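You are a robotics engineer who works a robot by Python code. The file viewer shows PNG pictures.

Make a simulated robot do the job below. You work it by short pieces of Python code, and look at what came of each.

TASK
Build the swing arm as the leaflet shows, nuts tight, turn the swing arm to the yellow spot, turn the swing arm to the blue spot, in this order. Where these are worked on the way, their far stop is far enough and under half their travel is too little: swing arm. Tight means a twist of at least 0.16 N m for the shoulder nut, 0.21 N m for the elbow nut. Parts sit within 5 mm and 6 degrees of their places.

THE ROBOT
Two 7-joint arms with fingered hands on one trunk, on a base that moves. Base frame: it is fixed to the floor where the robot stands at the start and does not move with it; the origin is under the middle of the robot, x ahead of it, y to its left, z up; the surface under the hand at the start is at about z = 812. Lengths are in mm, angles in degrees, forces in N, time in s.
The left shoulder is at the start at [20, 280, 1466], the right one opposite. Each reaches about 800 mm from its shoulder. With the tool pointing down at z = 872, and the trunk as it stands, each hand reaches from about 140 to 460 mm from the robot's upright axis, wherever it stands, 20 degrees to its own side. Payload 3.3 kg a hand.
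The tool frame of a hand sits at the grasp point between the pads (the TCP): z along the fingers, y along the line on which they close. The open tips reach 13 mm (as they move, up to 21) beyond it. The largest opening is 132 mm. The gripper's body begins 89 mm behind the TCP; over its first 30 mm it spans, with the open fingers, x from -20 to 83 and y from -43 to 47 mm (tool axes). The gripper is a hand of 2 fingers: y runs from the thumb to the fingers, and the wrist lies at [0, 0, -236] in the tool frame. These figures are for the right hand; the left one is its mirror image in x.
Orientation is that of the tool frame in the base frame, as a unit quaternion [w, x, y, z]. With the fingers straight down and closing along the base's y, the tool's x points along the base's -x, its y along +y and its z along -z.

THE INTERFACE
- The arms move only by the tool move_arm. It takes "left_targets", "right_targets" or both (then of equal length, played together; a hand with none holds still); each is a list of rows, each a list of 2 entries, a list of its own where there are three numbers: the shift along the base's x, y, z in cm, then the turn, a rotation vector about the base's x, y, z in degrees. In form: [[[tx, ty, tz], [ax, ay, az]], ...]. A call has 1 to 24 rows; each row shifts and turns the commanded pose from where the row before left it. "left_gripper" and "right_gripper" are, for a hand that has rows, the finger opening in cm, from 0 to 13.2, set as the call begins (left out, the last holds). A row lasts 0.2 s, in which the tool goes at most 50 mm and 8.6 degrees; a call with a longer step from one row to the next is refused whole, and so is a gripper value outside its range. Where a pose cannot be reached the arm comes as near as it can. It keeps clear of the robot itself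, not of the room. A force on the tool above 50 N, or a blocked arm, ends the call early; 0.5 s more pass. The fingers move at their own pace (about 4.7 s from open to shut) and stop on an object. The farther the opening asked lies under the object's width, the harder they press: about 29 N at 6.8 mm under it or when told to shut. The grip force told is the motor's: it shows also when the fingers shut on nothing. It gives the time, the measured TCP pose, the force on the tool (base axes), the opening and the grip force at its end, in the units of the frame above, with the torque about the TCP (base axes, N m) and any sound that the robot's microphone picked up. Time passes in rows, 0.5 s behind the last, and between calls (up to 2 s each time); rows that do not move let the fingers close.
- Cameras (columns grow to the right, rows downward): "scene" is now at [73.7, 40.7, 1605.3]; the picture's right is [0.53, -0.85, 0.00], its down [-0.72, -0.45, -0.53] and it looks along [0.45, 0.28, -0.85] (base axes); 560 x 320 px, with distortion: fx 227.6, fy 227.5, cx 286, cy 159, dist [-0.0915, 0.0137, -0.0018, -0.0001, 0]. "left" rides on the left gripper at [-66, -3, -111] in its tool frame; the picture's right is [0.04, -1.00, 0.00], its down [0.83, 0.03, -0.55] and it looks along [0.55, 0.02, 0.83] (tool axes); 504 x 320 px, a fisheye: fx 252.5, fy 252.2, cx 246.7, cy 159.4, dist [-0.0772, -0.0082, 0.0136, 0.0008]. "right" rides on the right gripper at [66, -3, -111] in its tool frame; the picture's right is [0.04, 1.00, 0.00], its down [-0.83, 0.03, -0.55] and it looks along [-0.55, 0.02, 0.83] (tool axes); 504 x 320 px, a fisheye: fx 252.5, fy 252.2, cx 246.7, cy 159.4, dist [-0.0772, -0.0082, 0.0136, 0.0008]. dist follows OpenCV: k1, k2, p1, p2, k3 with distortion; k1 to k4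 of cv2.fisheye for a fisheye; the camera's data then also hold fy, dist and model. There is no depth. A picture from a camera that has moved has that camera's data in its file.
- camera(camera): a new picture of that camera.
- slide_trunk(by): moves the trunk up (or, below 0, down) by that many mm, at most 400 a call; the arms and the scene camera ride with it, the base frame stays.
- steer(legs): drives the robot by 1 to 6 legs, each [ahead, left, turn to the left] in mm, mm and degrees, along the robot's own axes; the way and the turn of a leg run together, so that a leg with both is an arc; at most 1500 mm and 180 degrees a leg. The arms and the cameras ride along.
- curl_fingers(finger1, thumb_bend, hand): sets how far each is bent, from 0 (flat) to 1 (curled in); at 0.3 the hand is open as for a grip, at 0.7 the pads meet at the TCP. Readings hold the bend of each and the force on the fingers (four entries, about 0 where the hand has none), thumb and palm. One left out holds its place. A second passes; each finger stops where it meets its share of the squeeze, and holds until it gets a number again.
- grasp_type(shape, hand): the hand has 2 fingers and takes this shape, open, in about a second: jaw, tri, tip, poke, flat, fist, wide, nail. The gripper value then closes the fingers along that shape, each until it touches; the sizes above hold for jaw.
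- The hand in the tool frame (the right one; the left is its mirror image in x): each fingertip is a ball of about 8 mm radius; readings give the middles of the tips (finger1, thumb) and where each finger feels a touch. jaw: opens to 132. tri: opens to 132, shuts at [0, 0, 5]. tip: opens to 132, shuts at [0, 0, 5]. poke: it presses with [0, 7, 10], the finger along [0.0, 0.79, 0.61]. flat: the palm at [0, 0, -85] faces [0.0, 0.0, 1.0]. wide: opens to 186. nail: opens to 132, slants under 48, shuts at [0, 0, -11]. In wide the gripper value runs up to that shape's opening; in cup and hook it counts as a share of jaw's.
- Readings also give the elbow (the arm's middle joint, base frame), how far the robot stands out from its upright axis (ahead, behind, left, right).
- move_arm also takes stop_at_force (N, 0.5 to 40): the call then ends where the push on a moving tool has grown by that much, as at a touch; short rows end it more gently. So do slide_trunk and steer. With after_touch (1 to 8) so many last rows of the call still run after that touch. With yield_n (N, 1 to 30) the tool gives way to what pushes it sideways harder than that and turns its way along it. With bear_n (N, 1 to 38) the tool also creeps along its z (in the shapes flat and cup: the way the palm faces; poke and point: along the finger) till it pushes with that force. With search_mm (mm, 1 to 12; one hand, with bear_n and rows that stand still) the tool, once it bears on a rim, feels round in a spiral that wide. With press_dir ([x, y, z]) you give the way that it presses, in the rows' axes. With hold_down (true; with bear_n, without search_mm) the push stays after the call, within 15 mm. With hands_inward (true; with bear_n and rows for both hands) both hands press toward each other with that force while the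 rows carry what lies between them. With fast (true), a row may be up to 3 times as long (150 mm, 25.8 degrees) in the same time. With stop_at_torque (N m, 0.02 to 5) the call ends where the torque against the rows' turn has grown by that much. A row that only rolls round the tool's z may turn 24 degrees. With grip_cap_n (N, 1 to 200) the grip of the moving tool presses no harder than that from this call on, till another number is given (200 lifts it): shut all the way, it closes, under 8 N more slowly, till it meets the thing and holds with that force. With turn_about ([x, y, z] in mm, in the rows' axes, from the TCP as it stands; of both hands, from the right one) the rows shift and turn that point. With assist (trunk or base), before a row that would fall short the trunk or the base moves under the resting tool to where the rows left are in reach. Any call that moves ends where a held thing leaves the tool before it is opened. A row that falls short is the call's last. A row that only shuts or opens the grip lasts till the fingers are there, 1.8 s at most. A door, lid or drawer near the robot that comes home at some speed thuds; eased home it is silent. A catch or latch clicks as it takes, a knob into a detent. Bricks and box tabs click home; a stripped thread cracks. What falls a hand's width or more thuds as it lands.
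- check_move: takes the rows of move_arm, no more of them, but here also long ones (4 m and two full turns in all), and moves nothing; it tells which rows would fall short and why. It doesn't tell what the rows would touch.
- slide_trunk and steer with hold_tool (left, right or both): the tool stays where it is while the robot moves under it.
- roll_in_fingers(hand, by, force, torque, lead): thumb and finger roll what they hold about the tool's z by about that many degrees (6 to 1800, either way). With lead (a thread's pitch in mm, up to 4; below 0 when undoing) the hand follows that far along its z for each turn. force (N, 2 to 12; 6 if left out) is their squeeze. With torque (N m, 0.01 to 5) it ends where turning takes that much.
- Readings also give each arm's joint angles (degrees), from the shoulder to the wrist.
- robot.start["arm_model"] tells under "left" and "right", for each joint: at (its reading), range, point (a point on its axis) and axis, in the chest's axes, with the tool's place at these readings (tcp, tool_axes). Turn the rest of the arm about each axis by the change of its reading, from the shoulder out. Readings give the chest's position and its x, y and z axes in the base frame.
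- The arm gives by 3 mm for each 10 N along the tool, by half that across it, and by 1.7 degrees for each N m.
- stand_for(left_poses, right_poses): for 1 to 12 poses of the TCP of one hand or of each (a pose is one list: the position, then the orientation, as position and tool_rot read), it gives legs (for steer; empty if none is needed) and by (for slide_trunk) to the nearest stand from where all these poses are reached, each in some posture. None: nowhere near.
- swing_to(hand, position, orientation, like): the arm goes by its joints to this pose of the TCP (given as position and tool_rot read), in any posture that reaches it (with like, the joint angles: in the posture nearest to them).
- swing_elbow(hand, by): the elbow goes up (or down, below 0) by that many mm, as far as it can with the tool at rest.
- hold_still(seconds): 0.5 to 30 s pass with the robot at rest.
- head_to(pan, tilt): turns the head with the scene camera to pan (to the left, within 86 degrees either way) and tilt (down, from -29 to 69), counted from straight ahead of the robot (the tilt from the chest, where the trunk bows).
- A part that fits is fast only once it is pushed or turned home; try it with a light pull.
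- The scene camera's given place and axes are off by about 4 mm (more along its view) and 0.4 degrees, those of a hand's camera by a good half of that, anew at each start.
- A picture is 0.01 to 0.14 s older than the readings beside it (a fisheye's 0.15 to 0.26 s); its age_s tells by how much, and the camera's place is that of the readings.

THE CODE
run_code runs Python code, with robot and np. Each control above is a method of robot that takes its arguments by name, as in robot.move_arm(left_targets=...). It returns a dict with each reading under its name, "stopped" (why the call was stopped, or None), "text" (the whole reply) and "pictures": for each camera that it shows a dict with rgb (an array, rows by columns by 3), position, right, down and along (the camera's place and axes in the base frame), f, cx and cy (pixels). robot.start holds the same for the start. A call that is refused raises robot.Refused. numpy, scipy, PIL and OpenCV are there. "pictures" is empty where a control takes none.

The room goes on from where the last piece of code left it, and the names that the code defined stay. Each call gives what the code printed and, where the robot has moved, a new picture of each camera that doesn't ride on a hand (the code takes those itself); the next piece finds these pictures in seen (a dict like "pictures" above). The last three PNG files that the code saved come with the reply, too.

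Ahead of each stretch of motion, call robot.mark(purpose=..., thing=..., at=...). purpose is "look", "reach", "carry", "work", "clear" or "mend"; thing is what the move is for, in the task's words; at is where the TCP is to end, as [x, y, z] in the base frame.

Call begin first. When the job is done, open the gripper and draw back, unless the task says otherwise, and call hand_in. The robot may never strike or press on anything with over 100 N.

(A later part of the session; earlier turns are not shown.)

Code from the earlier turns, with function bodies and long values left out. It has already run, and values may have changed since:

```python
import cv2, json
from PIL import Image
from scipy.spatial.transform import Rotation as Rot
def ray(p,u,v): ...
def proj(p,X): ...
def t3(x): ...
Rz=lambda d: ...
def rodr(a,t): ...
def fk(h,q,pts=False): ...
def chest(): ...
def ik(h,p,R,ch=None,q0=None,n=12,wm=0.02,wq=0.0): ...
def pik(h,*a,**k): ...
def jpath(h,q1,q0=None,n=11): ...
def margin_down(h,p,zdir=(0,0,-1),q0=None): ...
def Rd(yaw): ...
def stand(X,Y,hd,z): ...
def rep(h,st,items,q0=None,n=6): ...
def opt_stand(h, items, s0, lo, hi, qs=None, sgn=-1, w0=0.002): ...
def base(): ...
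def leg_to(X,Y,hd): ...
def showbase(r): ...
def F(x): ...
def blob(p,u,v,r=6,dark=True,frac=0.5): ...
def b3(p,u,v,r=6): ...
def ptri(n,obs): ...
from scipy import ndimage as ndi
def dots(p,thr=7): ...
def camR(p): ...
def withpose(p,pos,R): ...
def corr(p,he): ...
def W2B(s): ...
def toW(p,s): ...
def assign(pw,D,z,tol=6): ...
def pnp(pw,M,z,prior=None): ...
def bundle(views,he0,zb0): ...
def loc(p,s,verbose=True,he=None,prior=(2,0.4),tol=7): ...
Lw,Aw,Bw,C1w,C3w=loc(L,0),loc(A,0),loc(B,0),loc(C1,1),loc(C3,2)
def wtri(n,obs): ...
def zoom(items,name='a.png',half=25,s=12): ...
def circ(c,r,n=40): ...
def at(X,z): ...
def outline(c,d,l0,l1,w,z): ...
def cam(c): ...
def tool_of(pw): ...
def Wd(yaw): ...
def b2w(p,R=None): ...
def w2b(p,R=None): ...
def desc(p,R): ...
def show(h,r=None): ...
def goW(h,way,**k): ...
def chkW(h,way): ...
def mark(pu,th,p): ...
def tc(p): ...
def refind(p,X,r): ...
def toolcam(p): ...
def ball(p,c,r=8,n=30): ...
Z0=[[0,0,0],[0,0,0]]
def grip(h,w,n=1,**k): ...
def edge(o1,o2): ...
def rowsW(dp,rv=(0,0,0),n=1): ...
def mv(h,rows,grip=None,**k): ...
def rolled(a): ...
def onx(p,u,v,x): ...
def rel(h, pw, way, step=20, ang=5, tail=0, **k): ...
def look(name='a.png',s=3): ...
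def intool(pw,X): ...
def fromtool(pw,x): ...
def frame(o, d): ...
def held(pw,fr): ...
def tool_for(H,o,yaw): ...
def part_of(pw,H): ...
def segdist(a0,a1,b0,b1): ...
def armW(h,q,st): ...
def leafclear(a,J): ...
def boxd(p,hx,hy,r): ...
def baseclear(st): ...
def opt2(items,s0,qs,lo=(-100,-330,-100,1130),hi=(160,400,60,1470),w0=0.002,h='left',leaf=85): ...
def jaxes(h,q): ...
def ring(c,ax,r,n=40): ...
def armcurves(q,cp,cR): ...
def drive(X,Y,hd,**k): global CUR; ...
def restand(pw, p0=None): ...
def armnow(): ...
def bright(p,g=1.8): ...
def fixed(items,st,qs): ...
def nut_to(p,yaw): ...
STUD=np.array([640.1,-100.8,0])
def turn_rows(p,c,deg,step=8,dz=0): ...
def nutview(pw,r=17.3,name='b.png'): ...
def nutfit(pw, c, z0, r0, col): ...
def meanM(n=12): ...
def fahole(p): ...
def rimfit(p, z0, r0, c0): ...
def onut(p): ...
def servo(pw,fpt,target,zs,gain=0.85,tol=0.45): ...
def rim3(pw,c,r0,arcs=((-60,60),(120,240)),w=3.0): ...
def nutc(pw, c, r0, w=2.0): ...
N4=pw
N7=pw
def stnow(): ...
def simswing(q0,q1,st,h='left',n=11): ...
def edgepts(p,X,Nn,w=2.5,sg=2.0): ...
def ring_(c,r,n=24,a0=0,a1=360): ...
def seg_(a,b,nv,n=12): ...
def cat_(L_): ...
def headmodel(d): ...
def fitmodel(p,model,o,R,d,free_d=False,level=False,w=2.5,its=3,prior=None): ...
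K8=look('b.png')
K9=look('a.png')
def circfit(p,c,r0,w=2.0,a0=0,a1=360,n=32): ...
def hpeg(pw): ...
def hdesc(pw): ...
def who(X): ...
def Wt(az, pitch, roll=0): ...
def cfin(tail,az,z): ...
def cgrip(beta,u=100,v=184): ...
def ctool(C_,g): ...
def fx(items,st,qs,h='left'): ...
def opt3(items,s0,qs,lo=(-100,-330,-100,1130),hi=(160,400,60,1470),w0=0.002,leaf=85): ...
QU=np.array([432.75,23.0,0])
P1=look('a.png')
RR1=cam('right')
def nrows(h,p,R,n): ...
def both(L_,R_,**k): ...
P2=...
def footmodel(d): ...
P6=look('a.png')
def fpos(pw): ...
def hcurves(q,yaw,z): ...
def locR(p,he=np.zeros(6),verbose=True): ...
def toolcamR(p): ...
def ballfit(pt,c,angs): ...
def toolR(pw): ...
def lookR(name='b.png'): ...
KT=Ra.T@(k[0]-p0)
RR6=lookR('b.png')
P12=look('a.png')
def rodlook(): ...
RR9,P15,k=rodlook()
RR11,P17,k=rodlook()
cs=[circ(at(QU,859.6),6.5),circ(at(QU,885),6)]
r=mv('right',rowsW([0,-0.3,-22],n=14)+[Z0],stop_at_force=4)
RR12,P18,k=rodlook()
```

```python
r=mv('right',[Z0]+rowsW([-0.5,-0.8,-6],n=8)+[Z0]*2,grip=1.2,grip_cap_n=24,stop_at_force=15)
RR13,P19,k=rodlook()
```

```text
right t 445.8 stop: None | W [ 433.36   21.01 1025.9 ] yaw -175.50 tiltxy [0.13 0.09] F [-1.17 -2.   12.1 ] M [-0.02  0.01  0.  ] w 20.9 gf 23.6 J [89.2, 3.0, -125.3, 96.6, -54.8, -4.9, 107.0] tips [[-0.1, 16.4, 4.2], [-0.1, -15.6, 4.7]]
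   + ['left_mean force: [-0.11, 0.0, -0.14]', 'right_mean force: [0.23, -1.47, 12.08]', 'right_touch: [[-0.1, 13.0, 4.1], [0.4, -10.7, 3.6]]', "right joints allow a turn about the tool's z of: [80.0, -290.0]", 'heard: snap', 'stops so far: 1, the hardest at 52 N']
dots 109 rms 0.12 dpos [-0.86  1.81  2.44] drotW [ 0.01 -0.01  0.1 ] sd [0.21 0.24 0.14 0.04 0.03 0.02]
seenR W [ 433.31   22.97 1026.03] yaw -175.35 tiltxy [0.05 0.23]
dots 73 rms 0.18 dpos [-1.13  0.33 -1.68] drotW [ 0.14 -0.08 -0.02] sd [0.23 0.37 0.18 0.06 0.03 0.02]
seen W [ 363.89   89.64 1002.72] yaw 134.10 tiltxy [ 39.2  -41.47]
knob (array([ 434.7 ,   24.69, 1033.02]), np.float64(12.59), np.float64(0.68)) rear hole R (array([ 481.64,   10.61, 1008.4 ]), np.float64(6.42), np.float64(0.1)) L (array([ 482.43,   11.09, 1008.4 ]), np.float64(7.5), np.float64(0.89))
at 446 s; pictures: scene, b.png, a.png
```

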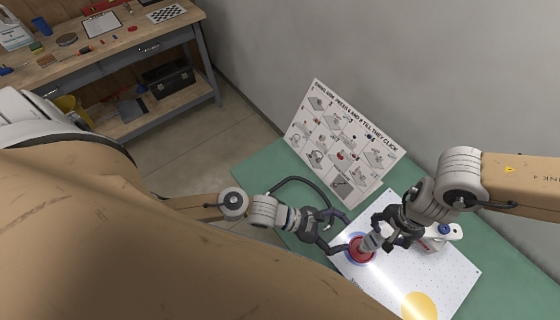

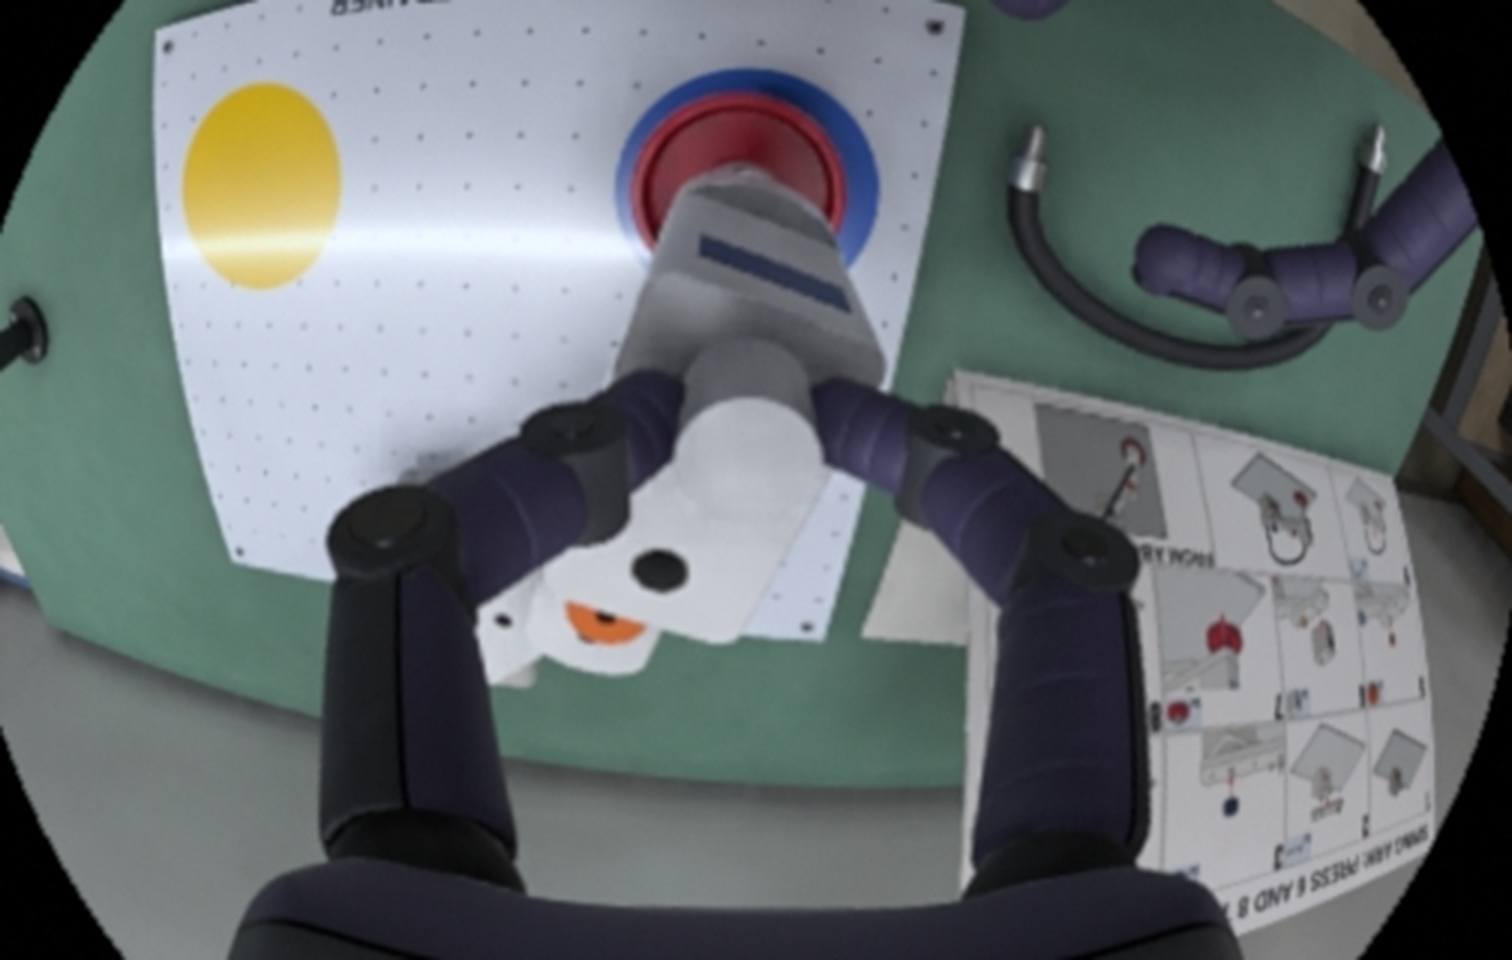

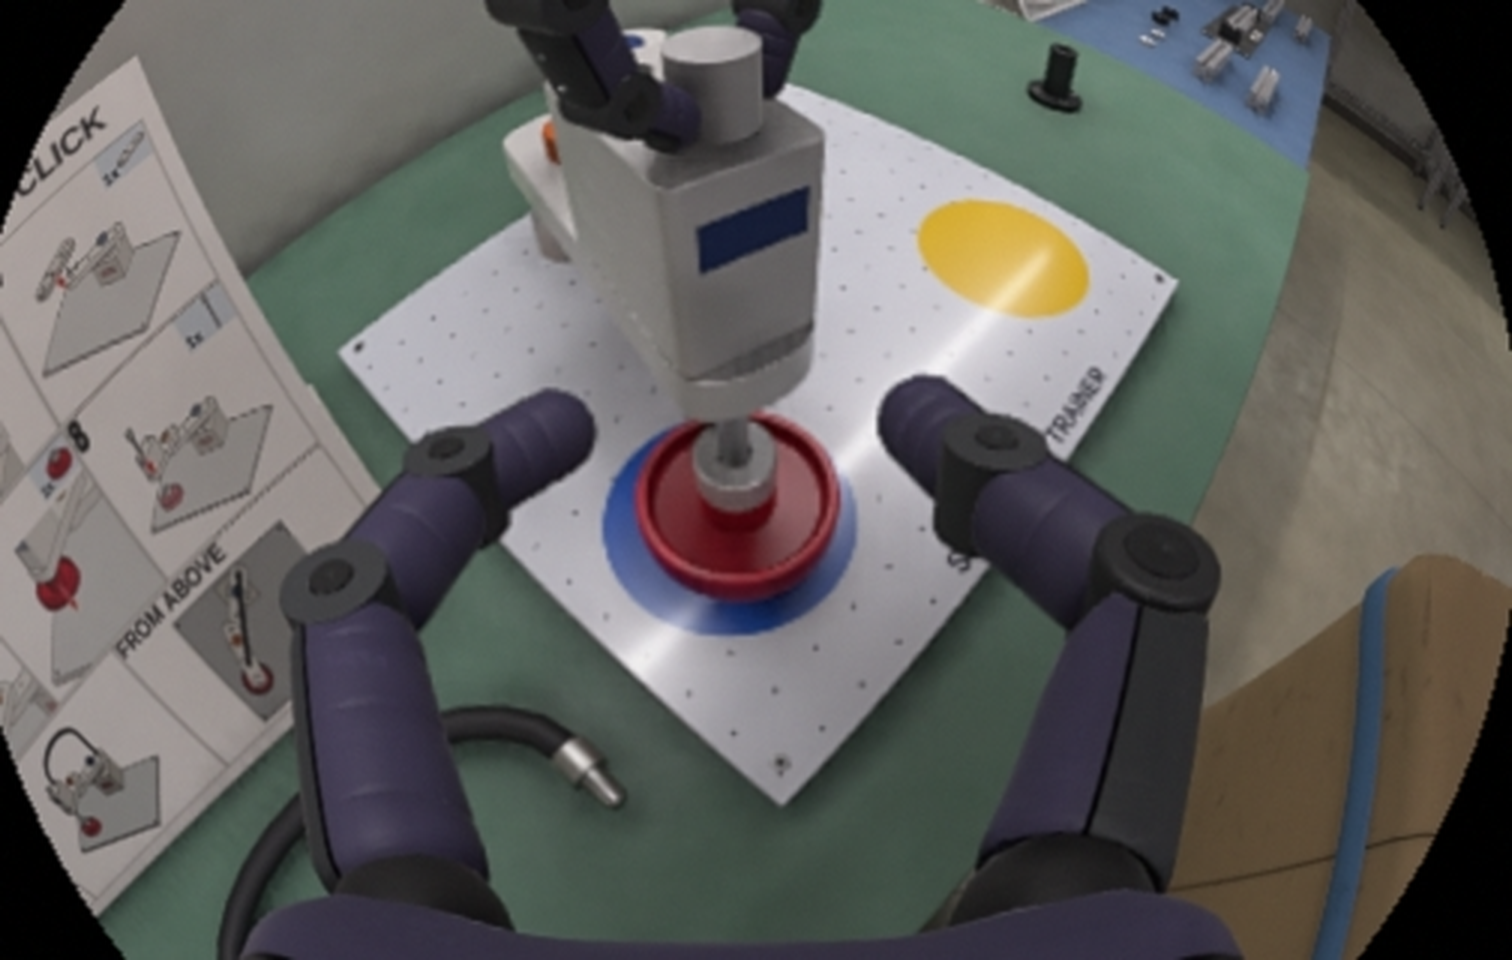

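```python
r=mv('right',rowsW([0,0,4],n=2))
r=mv('right',rowsW([0,0,5],n=4)+[Z0]*3,stop_at_force=4)
P20=look('a.png')
zoom([(P19,245,165),(P20,245,165)],'c.png',42,9)
def shift(a,b,u0,v0,u1,v1):
    A_=a['rgb'][v0:v1,u0:u1].astype(np.float32); B_=b['rgb'][v0:v1,u0:u1].astype(np.float32)
    f=lambda I:np.array(ndi.center_of_mass(np.clip(I[...,0]-I[...,2]-20,0,30))); return f(B_)-f(A_)
print(shift(P19,P20,200,125,290,210))
```

```text
right t 446.6 stop: None | W [ 434.33   19.95 1027.1 ] yaw -175.50 tiltxy [0.13 0.09] F [ 0.36 -0.69  2.6 ] M [-0.02 -0.02 -0.02] w 20.9 gf 24.3 J [89.3, 3.1, -125.2, 96.9, -55.0, -4.9, 107.1] tips [[-0.1, 16.4, 4.2], [-0.1, -15.6, 4.7]]
   + ['right_touch: [[-0.8, 12.4, 4.6], [0.2, -11.3, 4.3]]', "right joints allow a turn about the tool's z of: [70.0, -290.0]", 'stops so far: 1, the hardest at 52 N']
right t 448.1 stop: None | W [ 433.88   20.68 1029.  ] yaw -175.50 tiltxy [0.04 0.23] F [-0.25 -0.33 -2.  ] M [0.01 0.02 0.02] w 20.8 gf 23.9 J [89.8, 3.4, -124.8, 97.8, -55.4, -4.9, 107.6] tips [[-0.1, 16.4, 4.2], [-0.1, -15.6, 4.7]]
   + ['left_mean force: [0.12, -0.31, 0.1]', 'right_mean force: [0.23, 0.15, -1.69]', 'right_touch: [[0.3, 12.6, 3.9], [-0.3, -10.9, 3.7]]', "right joints allow a turn about the tool's z of: [70.0, -290.0]", 'stops so far: 1, the hardest at 52 N']
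dots 73 rms 0.17 dpos [-0.83  0.38 -1.64] drotW [ 0.15 -0.03 -0.02] sd [0.22 0.37 0.17 0.05 0.03 0.02]
seen W [ 364.31   89.72 1002.8 ] yaw 134.16 tiltxy [ 39.17 -41.47]
[-1.04 -0.23]
at 448 s; pictures: scene, a.png, c.png
```

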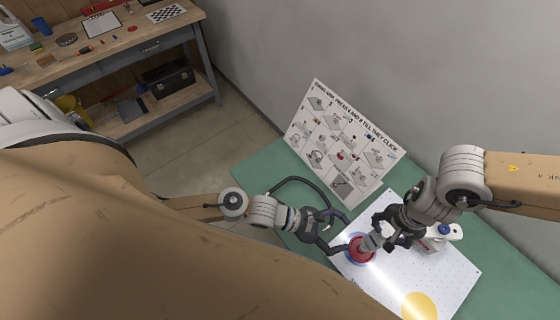

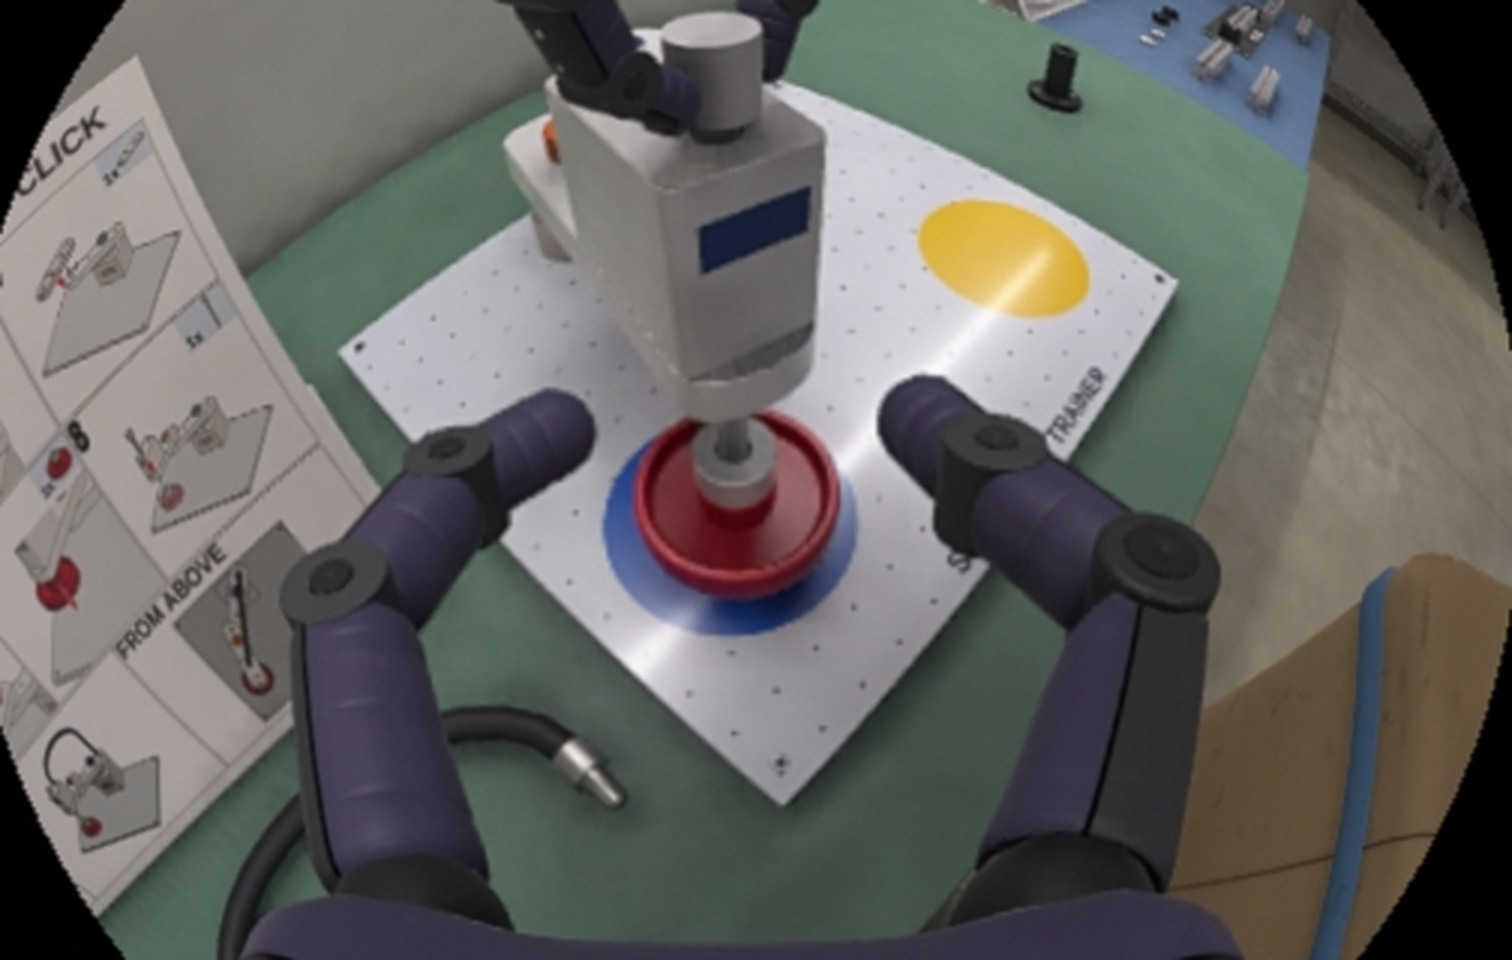

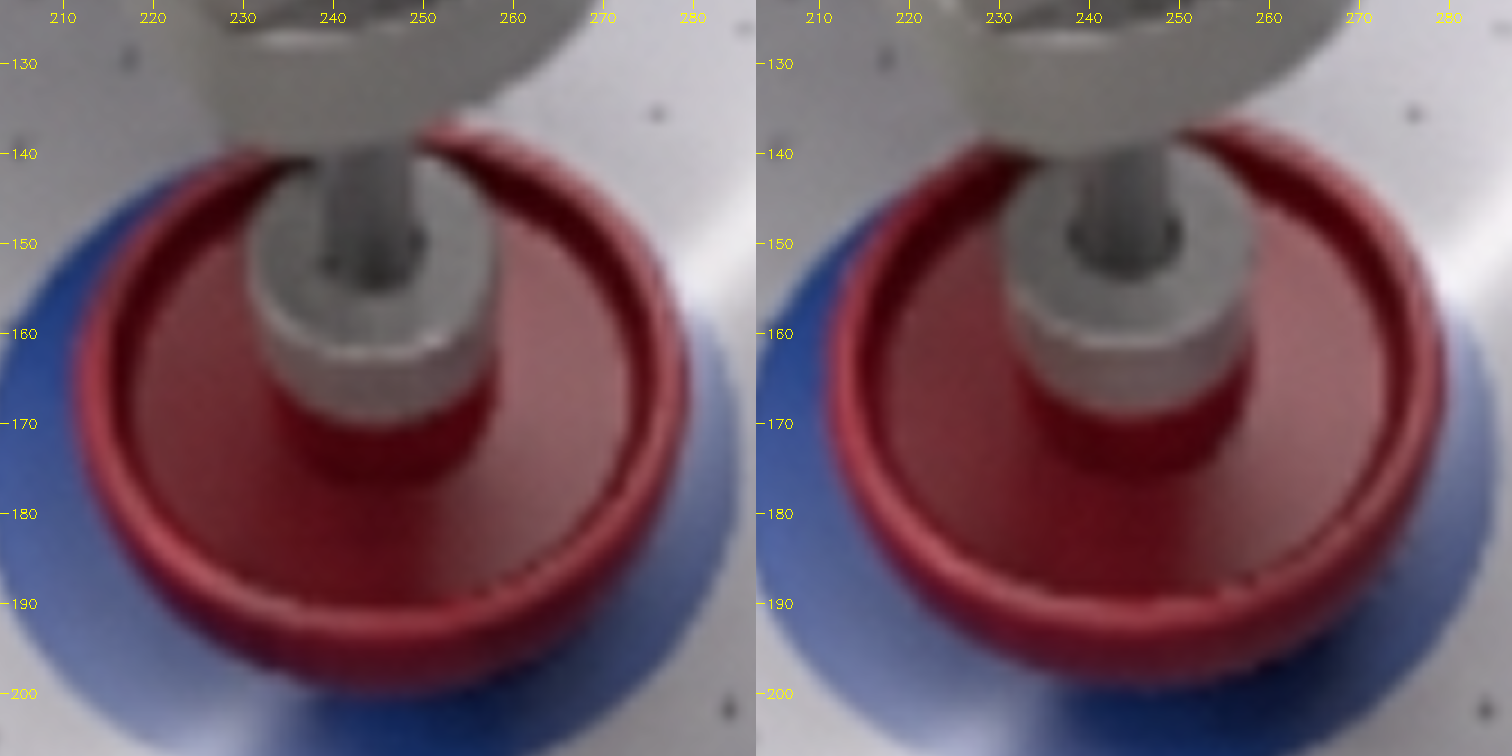

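```python
r=mv('right',rowsW([0,0,-4.6],n=4)+[Z0],stop_at_force=4)
mark('clear','rod',at(QU,1075))
r=mv('right',[Z0]*3,grip=4.2)
RR14,P21,k=rodlook()
```

```text
right t 449.3 stop: None | W [ 432.53   20.06 1025.3 ] yaw -175.50 tiltxy [0.13 0.09] F [ 0.66  0.27 -0.8 ] M [-0.03 -0.01  0.  ] w 20.8 gf 24.6 J [89.2, 3.2, -125.0, 97.3, -55.2, -5.3, 107.3] tips [[-0.1, 16.4, 4.2], [-0.1, -15.6, 4.7]]
   + ['right_touch: [[-0.6, 12.7, 4.4], [0.0, -10.8, 3.7]]', "right joints allow a turn about the tool's z of: [70.0, -290.0]", 'stops so far: 1, the hardest at 52 N']
right t 450.7 stop: None | W [ 432.75   20.07 1025.1 ] yaw -175.50 tiltxy [0.04 0.23] F [ 0.23  0.55 -0.1 ] M [-0.01  0.02  0.  ] w 40.4 gf 0.0 J [89.2, 3.2, -125.0, 97.2, -55.1, -5.2, 107.2] tips [[-0.6, 29.4, 5.0], [0.4, -30.7, 4.8]]
   + ['left_mean force: [-0.19, 0.04, -0.06]', 'right_mean force: [0.08, 0.25, 0.17]', "right joints allow a turn about the tool's z of: [70.0, -290.0]", 'stops so far: 1, the hardest at 52 N']
dots 108 rms 0.13 dpos [-0.49  2.88  1.83] drotW [0.04 0.08 0.18] sd [0.2  0.24 0.14 0.04 0.03 0.02]
seenR W [ 433.25   22.74 1026.58] yaw -175.38 tiltxy [0.03 0.17]
dots 72 rms 0.17 dpos [-0.75  0.18 -1.57] drotW [ 0.17 -0.03 -0.02] sd [0.22 0.37 0.17 0.05 0.03 0.02]
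seen W [ 364.31   89.6  1002.85] yaw 134.12 tiltxy [ 39.18 -41.45]
knob (array([ 435.  ,   23.93, 1033.57]), np.float64(12.15), np.float64(0.58)) rear hole R (array([ 481.5 ,   10.69, 1008.4 ]), np.float64(6.31), np.float64(0.1)) L (array([ 481.18,   10.5 , 1008.4 ]), np.float64(6.7), np.float64(0.46))
at 451 s; pictures: scene, b.png, a.png
```

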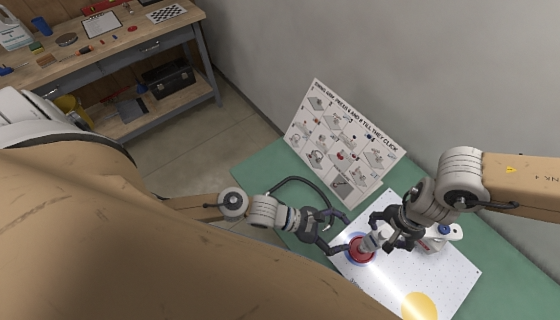

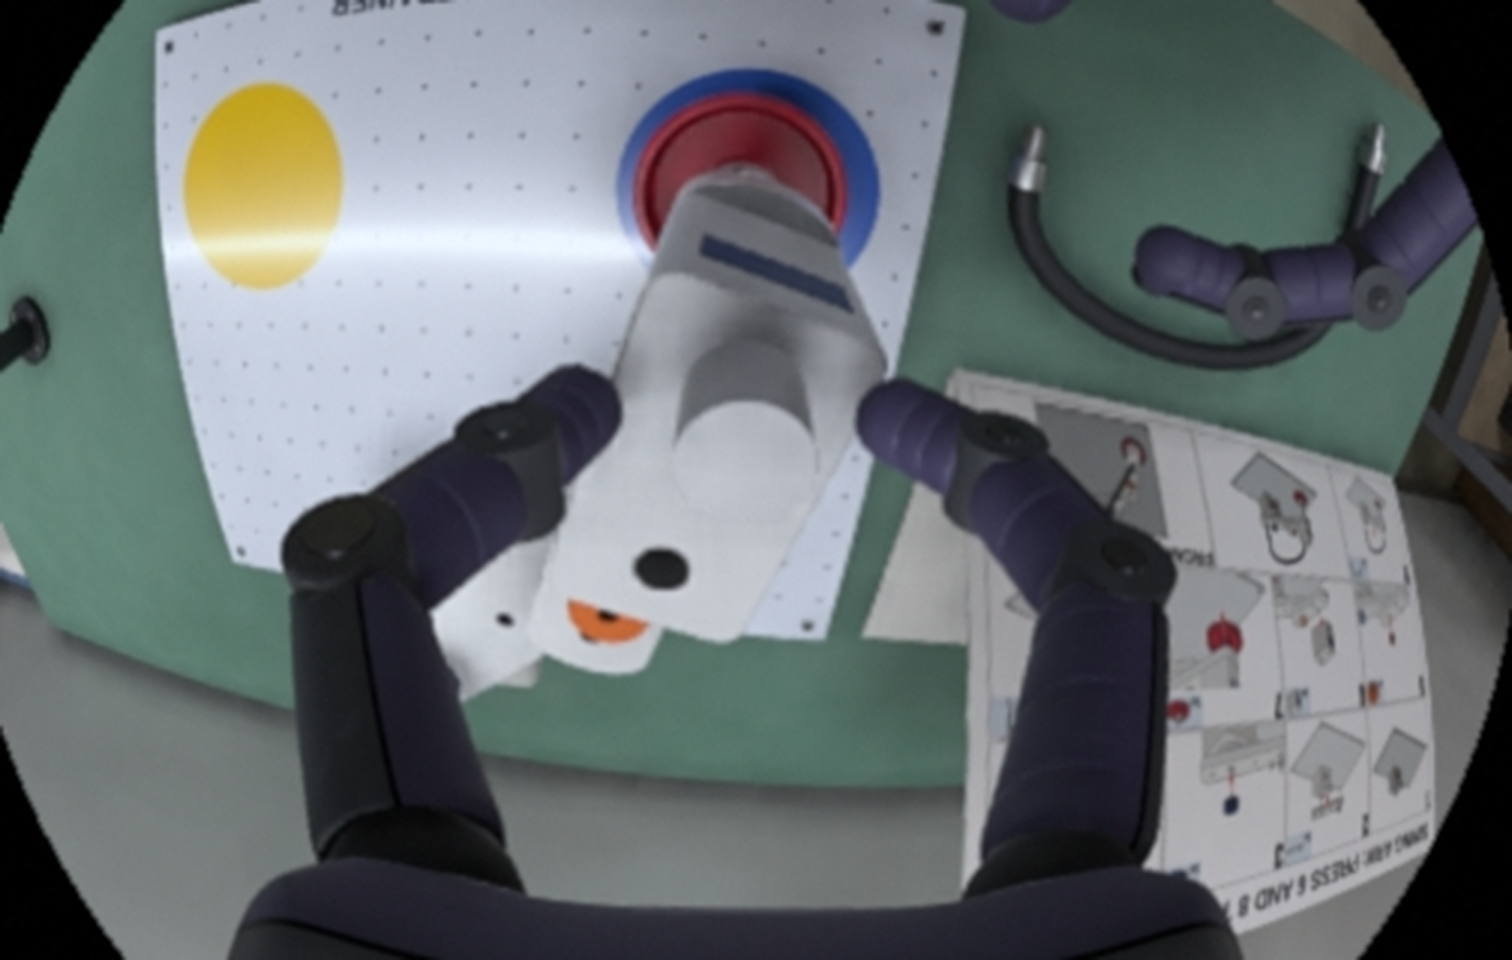

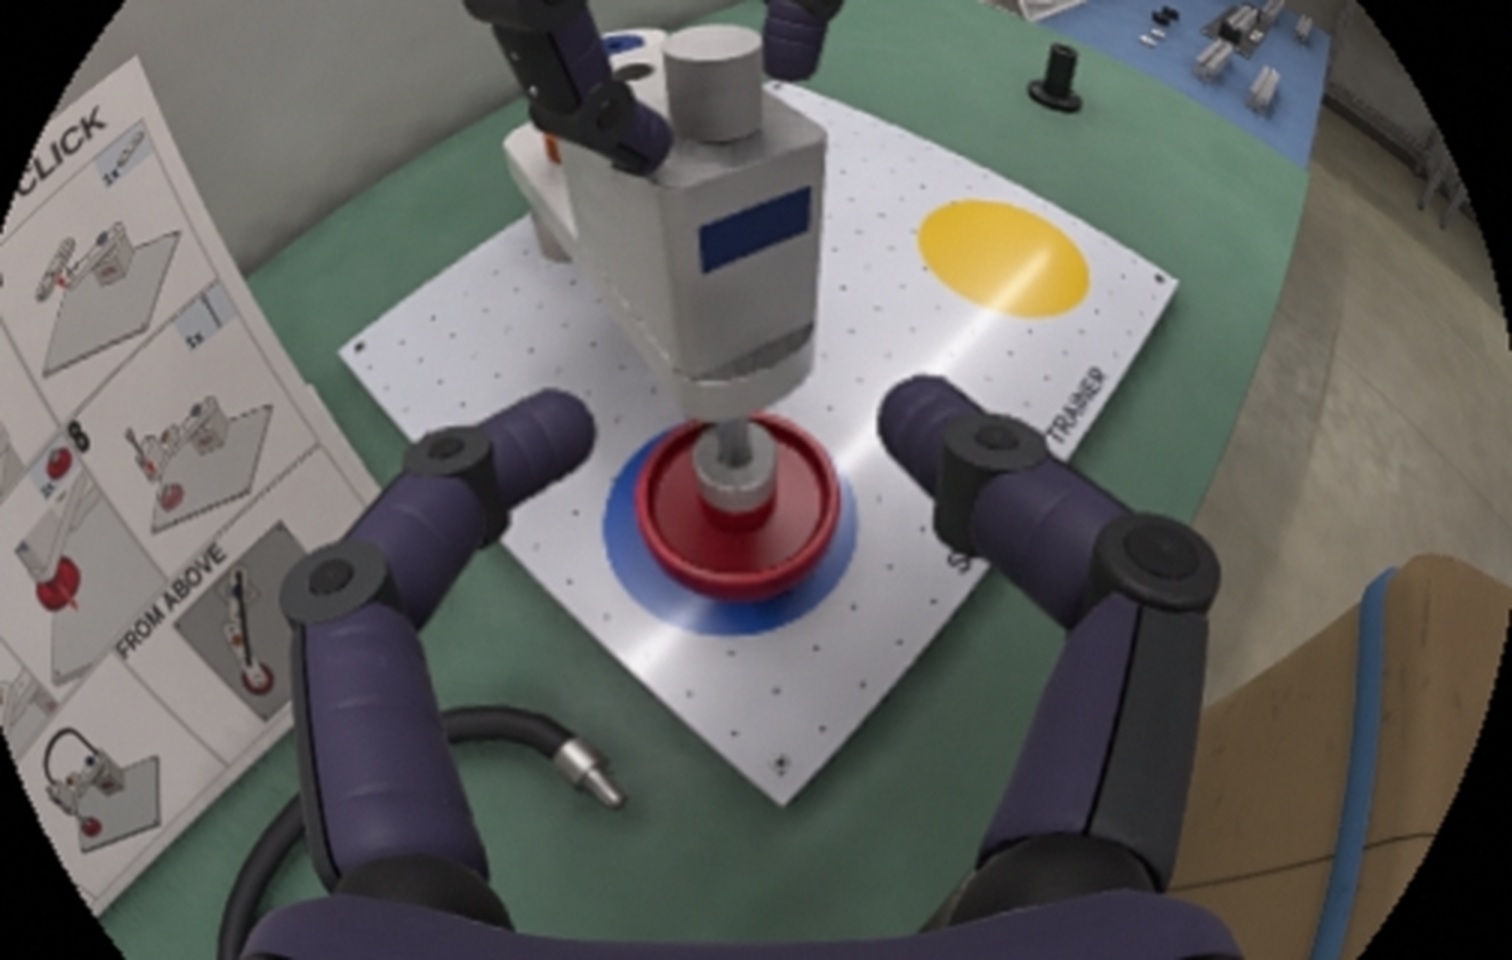

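```python
def ortho(p,x0,y0,W_,H_,z,s=4):
    # picture: up = +X, left = +Y
    vv,uu=np.mgrid[0:int(H_*s),0:int(W_*s)]; X=np.c_[(x0-vv/s).ravel(),(y0-uu/s).ravel(),np.full(vv.size,float(z))]
    q=proj(p,X).astype(np.float32); im=cv2.remap(p['rgb'],q[:,0].reshape(vv.shape),q[:,1].reshape(vv.shape),cv2.INTER_CUBIC)
    return im
ims=[]
for p_ in (P1,RR6,P2,P12):
    im=ortho(p_,540,420,300,280,809,2.5); im=np.clip(im*1.4,0,255).astype(np.uint8).copy()
    for X_ in range(280,540,50): cv2.line(im,(0,int((540-X_)*2.5)),(750,int((540-X_)*2.5)),(255,255,0),1); cv2.putText(im,str(X_),(2,int((540-X_)*2.5)-3),0,.45,(255,255,0),1)
    for Y_ in range(150,420,50): cv2.line(im,(int((420-Y_)*2.5),0),(int((420-Y_)*2.5),700),(255,255,0),1); cv2.putText(im,str(Y_),(int((420-Y_)*2.5)+2,12),0,.45,(255,255,0),1)
    ims.append(im)
Image.fromarray(np.vstack([np.hstack(ims[:2]),np.hstack(ims[2:])])).save('a.png')
```

```text
at 451 s; pictures: a.png
```

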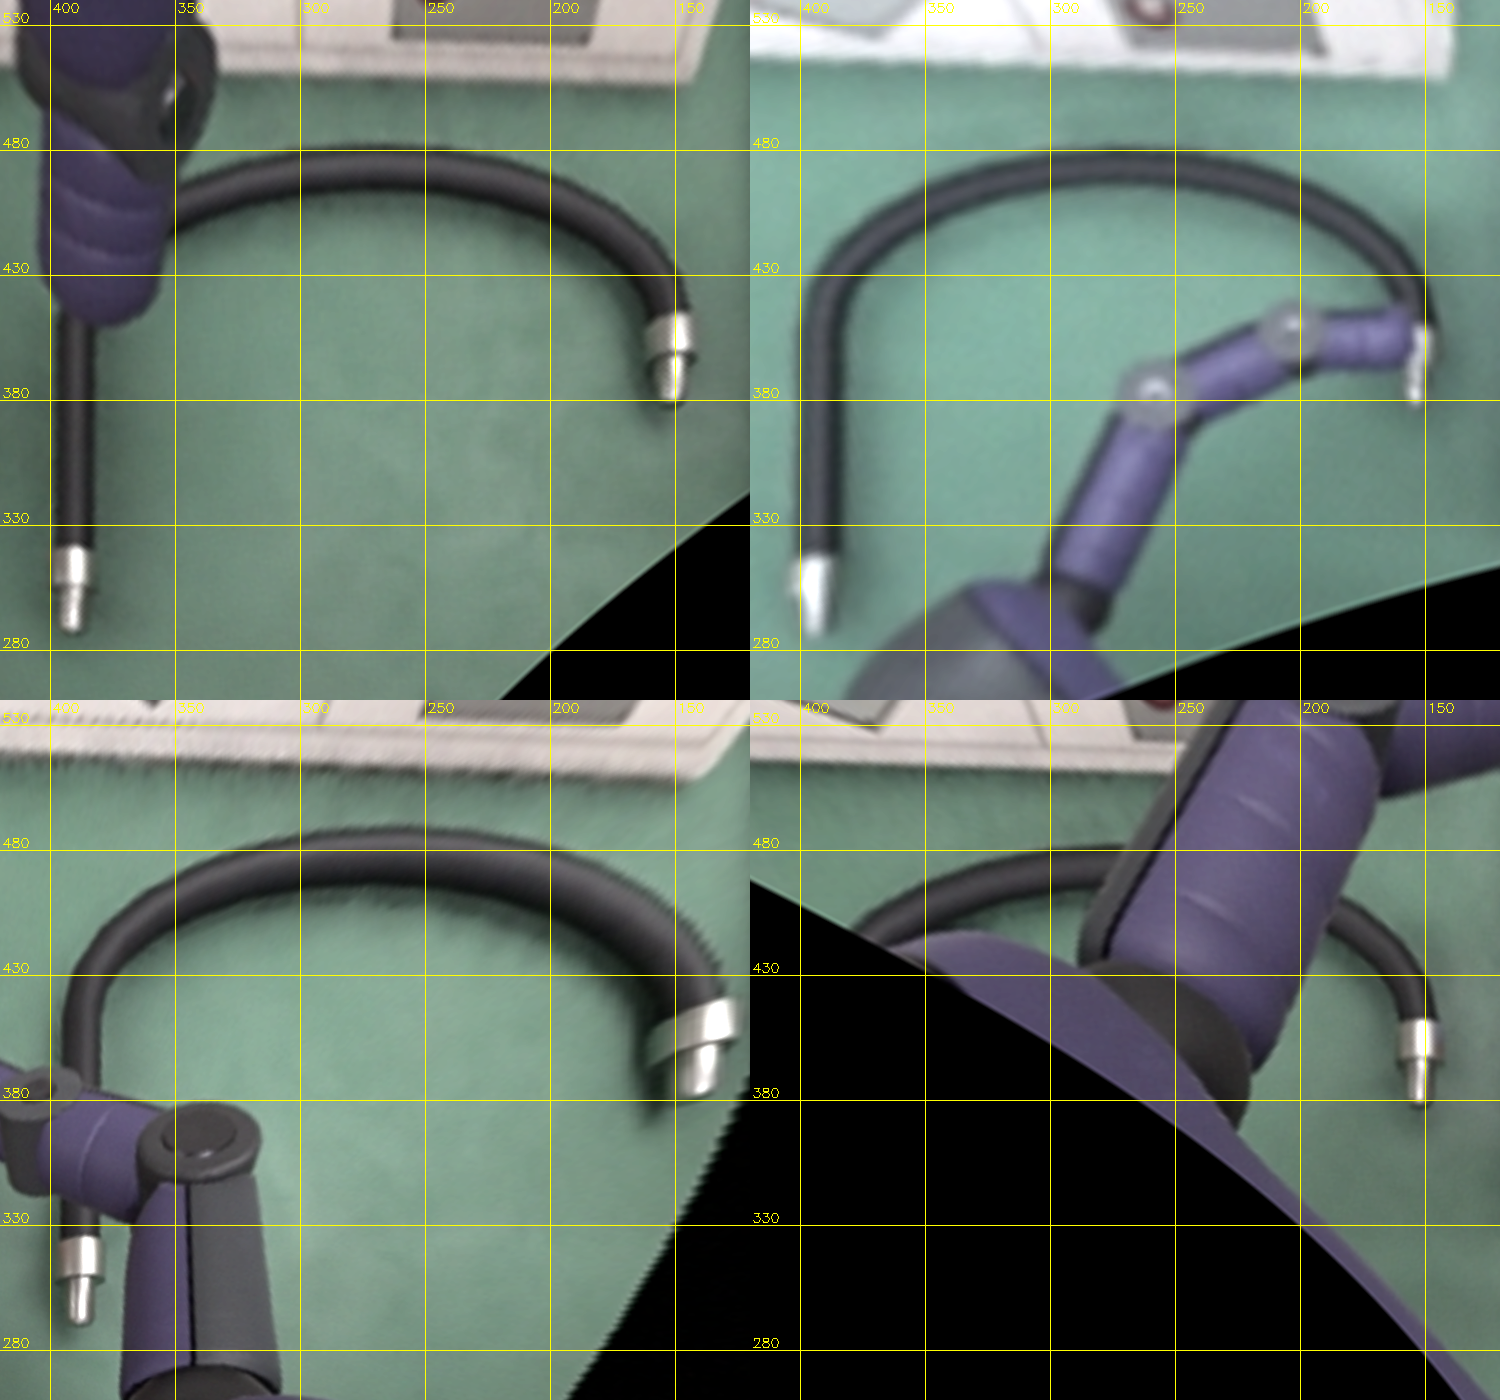

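```python
def br(p,k): q=dict(p); q['rgb']=np.clip(255*(p['rgb']/255.)**k,0,255).astype(np.uint8); return q
zoom([(br(P21,0.55),210,40),(br(P17,0.55),213,15),(br(RR12,0.6),388,85)],'a.png',25,10)
zoom([(br(RR1,0.6),385,35),(br(RR6,0.6),318,42),(br(P21,0.55),262,18)],'b.png',25,10)
```

```text
at 451 s; pictures: a.png, b.png
```

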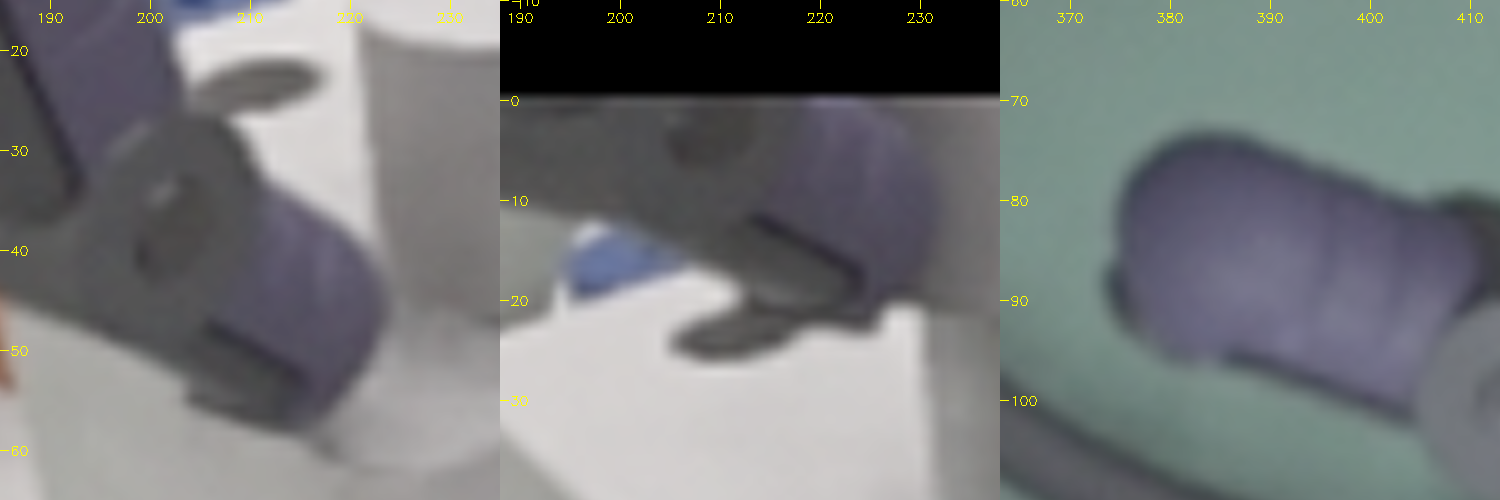

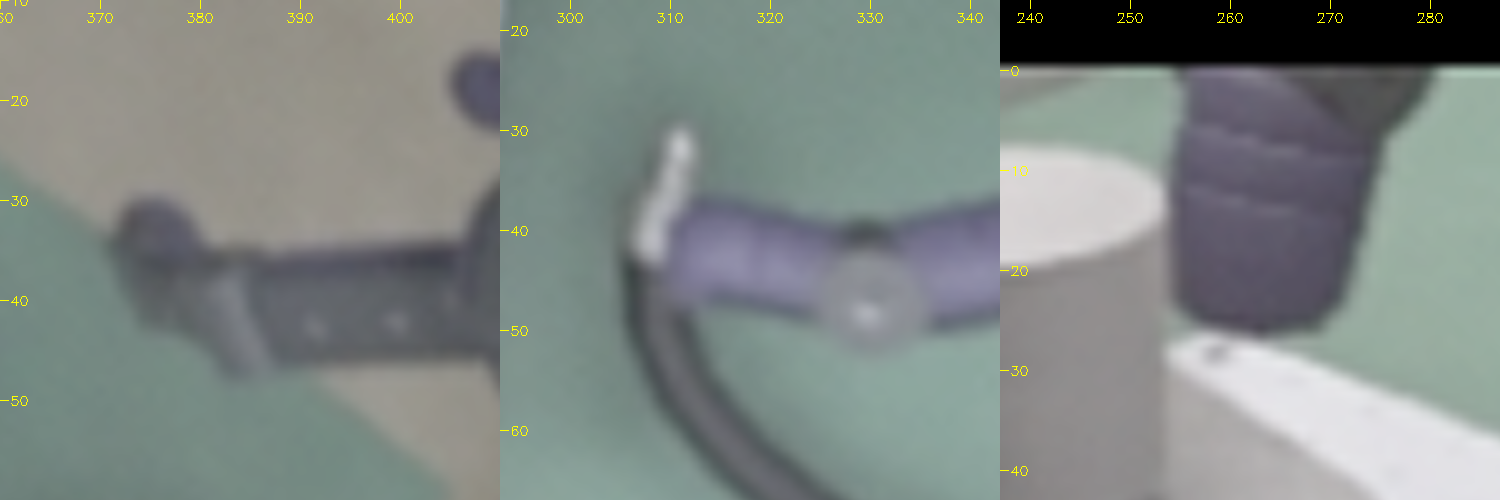

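```python
def onplane(p,u,v,x): o,d=ray(p,u,v); return o+d*(x-o[0])/d[0]
pt=toolcam(N4)
for nm,(u,v) in dict(prox_c=(380,566),prox_out=(328,578),link_out=(323,700),link_out2=(328,800),dist_c=(512,440),dist_out=(468,448),Tprox_c=(1110,550),Tprox_out=(1168,560),Tdist=(920,436),Tdist_out=(972,440)).items(): print('w24',nm,onplane(pt,t3(u),t3(v),-11).round(1))
pt=toolcam(N7)
for nm,(u,v) in dict(prox_c=(342,577),prox_out=(291,590),Tprox_out=(1209,570)).items(): print('w44',nm,onplane(pt,t3(u),t3(v),-11).round(1))
a=wtri('leaf br',[(P6,t3(300),t3(455)),(RR12,t3(952),t3(367)),(K9,t3(1013),t3(165)),(P1,t3(185),t3(242))])
b=wtri('leaf tr',[(P12,t3(135),t3(57)),(K8,t3(1297),t3(714)),(RR6,t3(898),t3(667))])
c=wtri('leaf bl',[(P1,t3(609),t3(672)),(Lw,t3(367),t3(192)),(P2,t3(741),t3(93))])
```

```text
w24 prox_c [-11.   45.  -45.1]
w24 prox_out [-11.   52.5 -47.8]
w24 link_out [-11.   44.  -68.3]
w24 link_out2 [-11.   38.4 -81.1]
w24 dist_c [-11.   33.9 -14.5]
w24 dist_out [-11.   40.9 -16.3]
w24 Tprox_c [-11.  -48.2 -46. ]
w24 Tprox_out [-11.  -56.2 -48.9]
w24 Tdist [-11.  -28.3 -17.3]
w24 Tdist_out [-11.  -36.2 -18.8]
w44 prox_c [-11.   50.2 -47.5]
w44 prox_out [-11.   57.8 -50.5]
w44 Tprox_out [-11.  -61.9 -51.7]
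leaf br [510.86 142.59 804.49] [1.4, 0.2, 1.0, 1.3]
leaf tr [ 663.3   137.36 1064.27] [0.9, 0.8, 0.8]
leaf bl [523.59 556.55 808.57] [2.3, 0.8, 1.7]
at 451 s; pictures: none, as the robot has not moved
```

```python
CL=(np.array([287.5,391.5,807.5]),np.c_[Rz(-90.2)[:,0],Rz(-0.2)[:,0],[0,0,1.]])
def cpt(u): 
    s=(u-120)/120; v=124+61*np.sqrt(1-s*s); sl=-(61/120)*s/np.sqrt(1-s*s); return np.array([u,v,0.]),np.degrees(np.arctan(sl))
def cgrip(beta,u=90,up=3):
    P_,a=cpt(u); b=np.radians(beta); z=np.array([-np.sin(b),0,-np.cos(b)]); x=np.array([np.cos(b),0,-np.sin(b)]); R=Rz(a)@np.c_[x,np.cross(z,x),z]
    return P_+[0,0,up]-4.7*R[:,2],R
tt=np.linspace(np.pi,0,25); CURVE=np.vstack([np.c_[np.zeros(7),np.linspace(0,110,7),np.zeros(7)],np.c_[120+120*np.cos(tt),124+61*np.sin(tt),0*tt],[[240,107,0],[240,90,0]]])
HR=np.array([481.5,10.6,1008.4]); TL=STUD[:2]+45*Rz(-45.7)[:2,0]; print(TL,np.linalg.norm(HR[:2]-TL),np.degrees(np.arctan2(*(HR[:2]-TL)[::-1])))
CF=cfin(TL,143.0,900.6)
g=cgrip(47); CL2=(CL[0]+[-20,0,0],CL[1])
pk=ctool(CL2,g); pf=ctool(CF,g); print(pk,pf)
from scipy.spatial.transform import Slerp
sl=Slerp([0,1],Rot.from_matrix([pk[1],pf[1]]))
def cab(p,R): Rc=R@g[1].T; return p-Rc@g[0],Rc
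def leafd(X):
    # distance of points to the leaflet's face
    a=np.array([511,140,805.]); e1=np.array([12.7,414,0.]); e1/=np.linalg.norm(e1); e2=np.array([152,-5,262.]); L2=np.linalg.norm(e2); e2/=L2
    d=np.atleast_2d(X)-a; s=np.clip(d@e1,0,420); t=np.clip(d@e2,0,L2); return np.linalg.norm(d-np.outer(s,e1)-np.outer(t,e2),axis=1).min()
def headd(X):
    d=(np.atleast_2d(X)-[433,23.5,0])@Rz(-15); lo=np.array([-26,-25,918]); hi=np.array([68,25,1033]); return np.linalg.norm(np.maximum(0,np.maximum(lo-d,d-hi)),axis=1).min()
WP=[(0,pk[0]),(0,pk[0]+[0,0,40]),(0.15,[445,290,930]),(0.3,[445,260,1010]),(0.45,[450,215,1080]),(0.6,[470,160,1135]),(0.75,[505,90,1165]),(0.9,[550,10,1170]),(1,pf[0]+[-8,15,75]),(1,pf[0]+[0,0,30]),(1,pf[0])]
WAY=[(np.array(p,float),sl(s).as_matrix()) for s,p in WP]
for p,R in WAY:
    o,Rc=cab(p,R); X=o+CURVE@Rc.T; wr=p-236*R[:,2]; print(p.round(),'long',X[0].round(),'short',X[-1].round(),'wrist',wr.round(),'leaf c %.0f w %.0f cam %.0f'%(leafd(X),leafd(wr),leafd(p+R@[-75,0,-115])),'head c %.0f w %.0f'%(headd(X),headd(wr)))
```

```text
[ 671.53 -133.01] 238.1882346640066 142.92137193214103
(array([450.68, 297.45, 813.71]), array([[ 0.09, -0.99, -0.09],
       [-0.68, -0.13,  0.73],
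       [-0.73,  0.  , -0.68]])) (array([ 600.66,  -71.84, 1084.11]), array([[-0.98, -0.1 ,  0.17],
       [-0.18,  0.08, -0.98],
       [ 0.09, -0.99, -0.1 ]]))
[451. 297. 814.] long [268. 392. 808.] short [357. 151. 808.] wrist [473. 126. 975.] leaf c 63 w 119 cam 123 head c 148 w 84
[451. 297. 854.] long [268. 392. 848.] short [357. 151. 848.] wrist [ 473.  126. 1015.] leaf c 76 w 139 cam 143 head c 121 w 84
[445. 290. 930.] long [294. 418. 875.] short [317. 173. 943.] wrist [ 407.  166. 1127.] leaf c 114 w 252 cam 207 head c 120 w 146
[ 445.  260. 1010.] long [338. 401. 904.] short [ 291.  183. 1030.] wrist [ 359.  204. 1222.] leaf c 128 w 343 cam 252 head c 130 w 247
[ 450.  215. 1080.] long [393. 344. 930.] short [ 280.  183. 1094.] wrist [ 333.  237. 1284.] leaf c 128 w 397 cam 273 head c 145 w 321
[ 470.  160. 1135.] long [462. 255. 952.] short [ 297.  172. 1130.] wrist [ 345.  260. 1308.] leaf c 112 w 402 cam 260 head c 148 w 351
[ 505.   90. 1165.] long [539. 134. 967.] short [ 342.  140. 1131.] wrist [ 395.  258. 1289.] leaf c 57 w 351 cam 216 head c 94 w 328
[ 550.   10. 1170.] long [612.  -8. 974.] short [ 409.   85. 1101.] wrist [ 476.  225. 1235.] leaf c 145 w 253 cam 148 head c 74 w 271
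[ 593.  -57. 1159.] long [ 664. -118.  976.] short [ 472.   26. 1066.] wrist [ 553.  175. 1182.] leaf c 198 w 160 cam 118 head c 33 w 213
[ 601.  -72. 1114.] long [ 672. -133.  931.] short [ 480.   11. 1021.] wrist [ 561.  160. 1137.] leaf c 185 w 124 cam 96 head c 0 w 175
[ 601.  -72. 1084.] long [ 672. -133.  901.] short [480.  11. 991.] wrist [ 561.  160. 1107.] leaf c 174 w 109 cam 84 head c 0 w 159
at 451 s; pictures: none, as the robot has not moved
```

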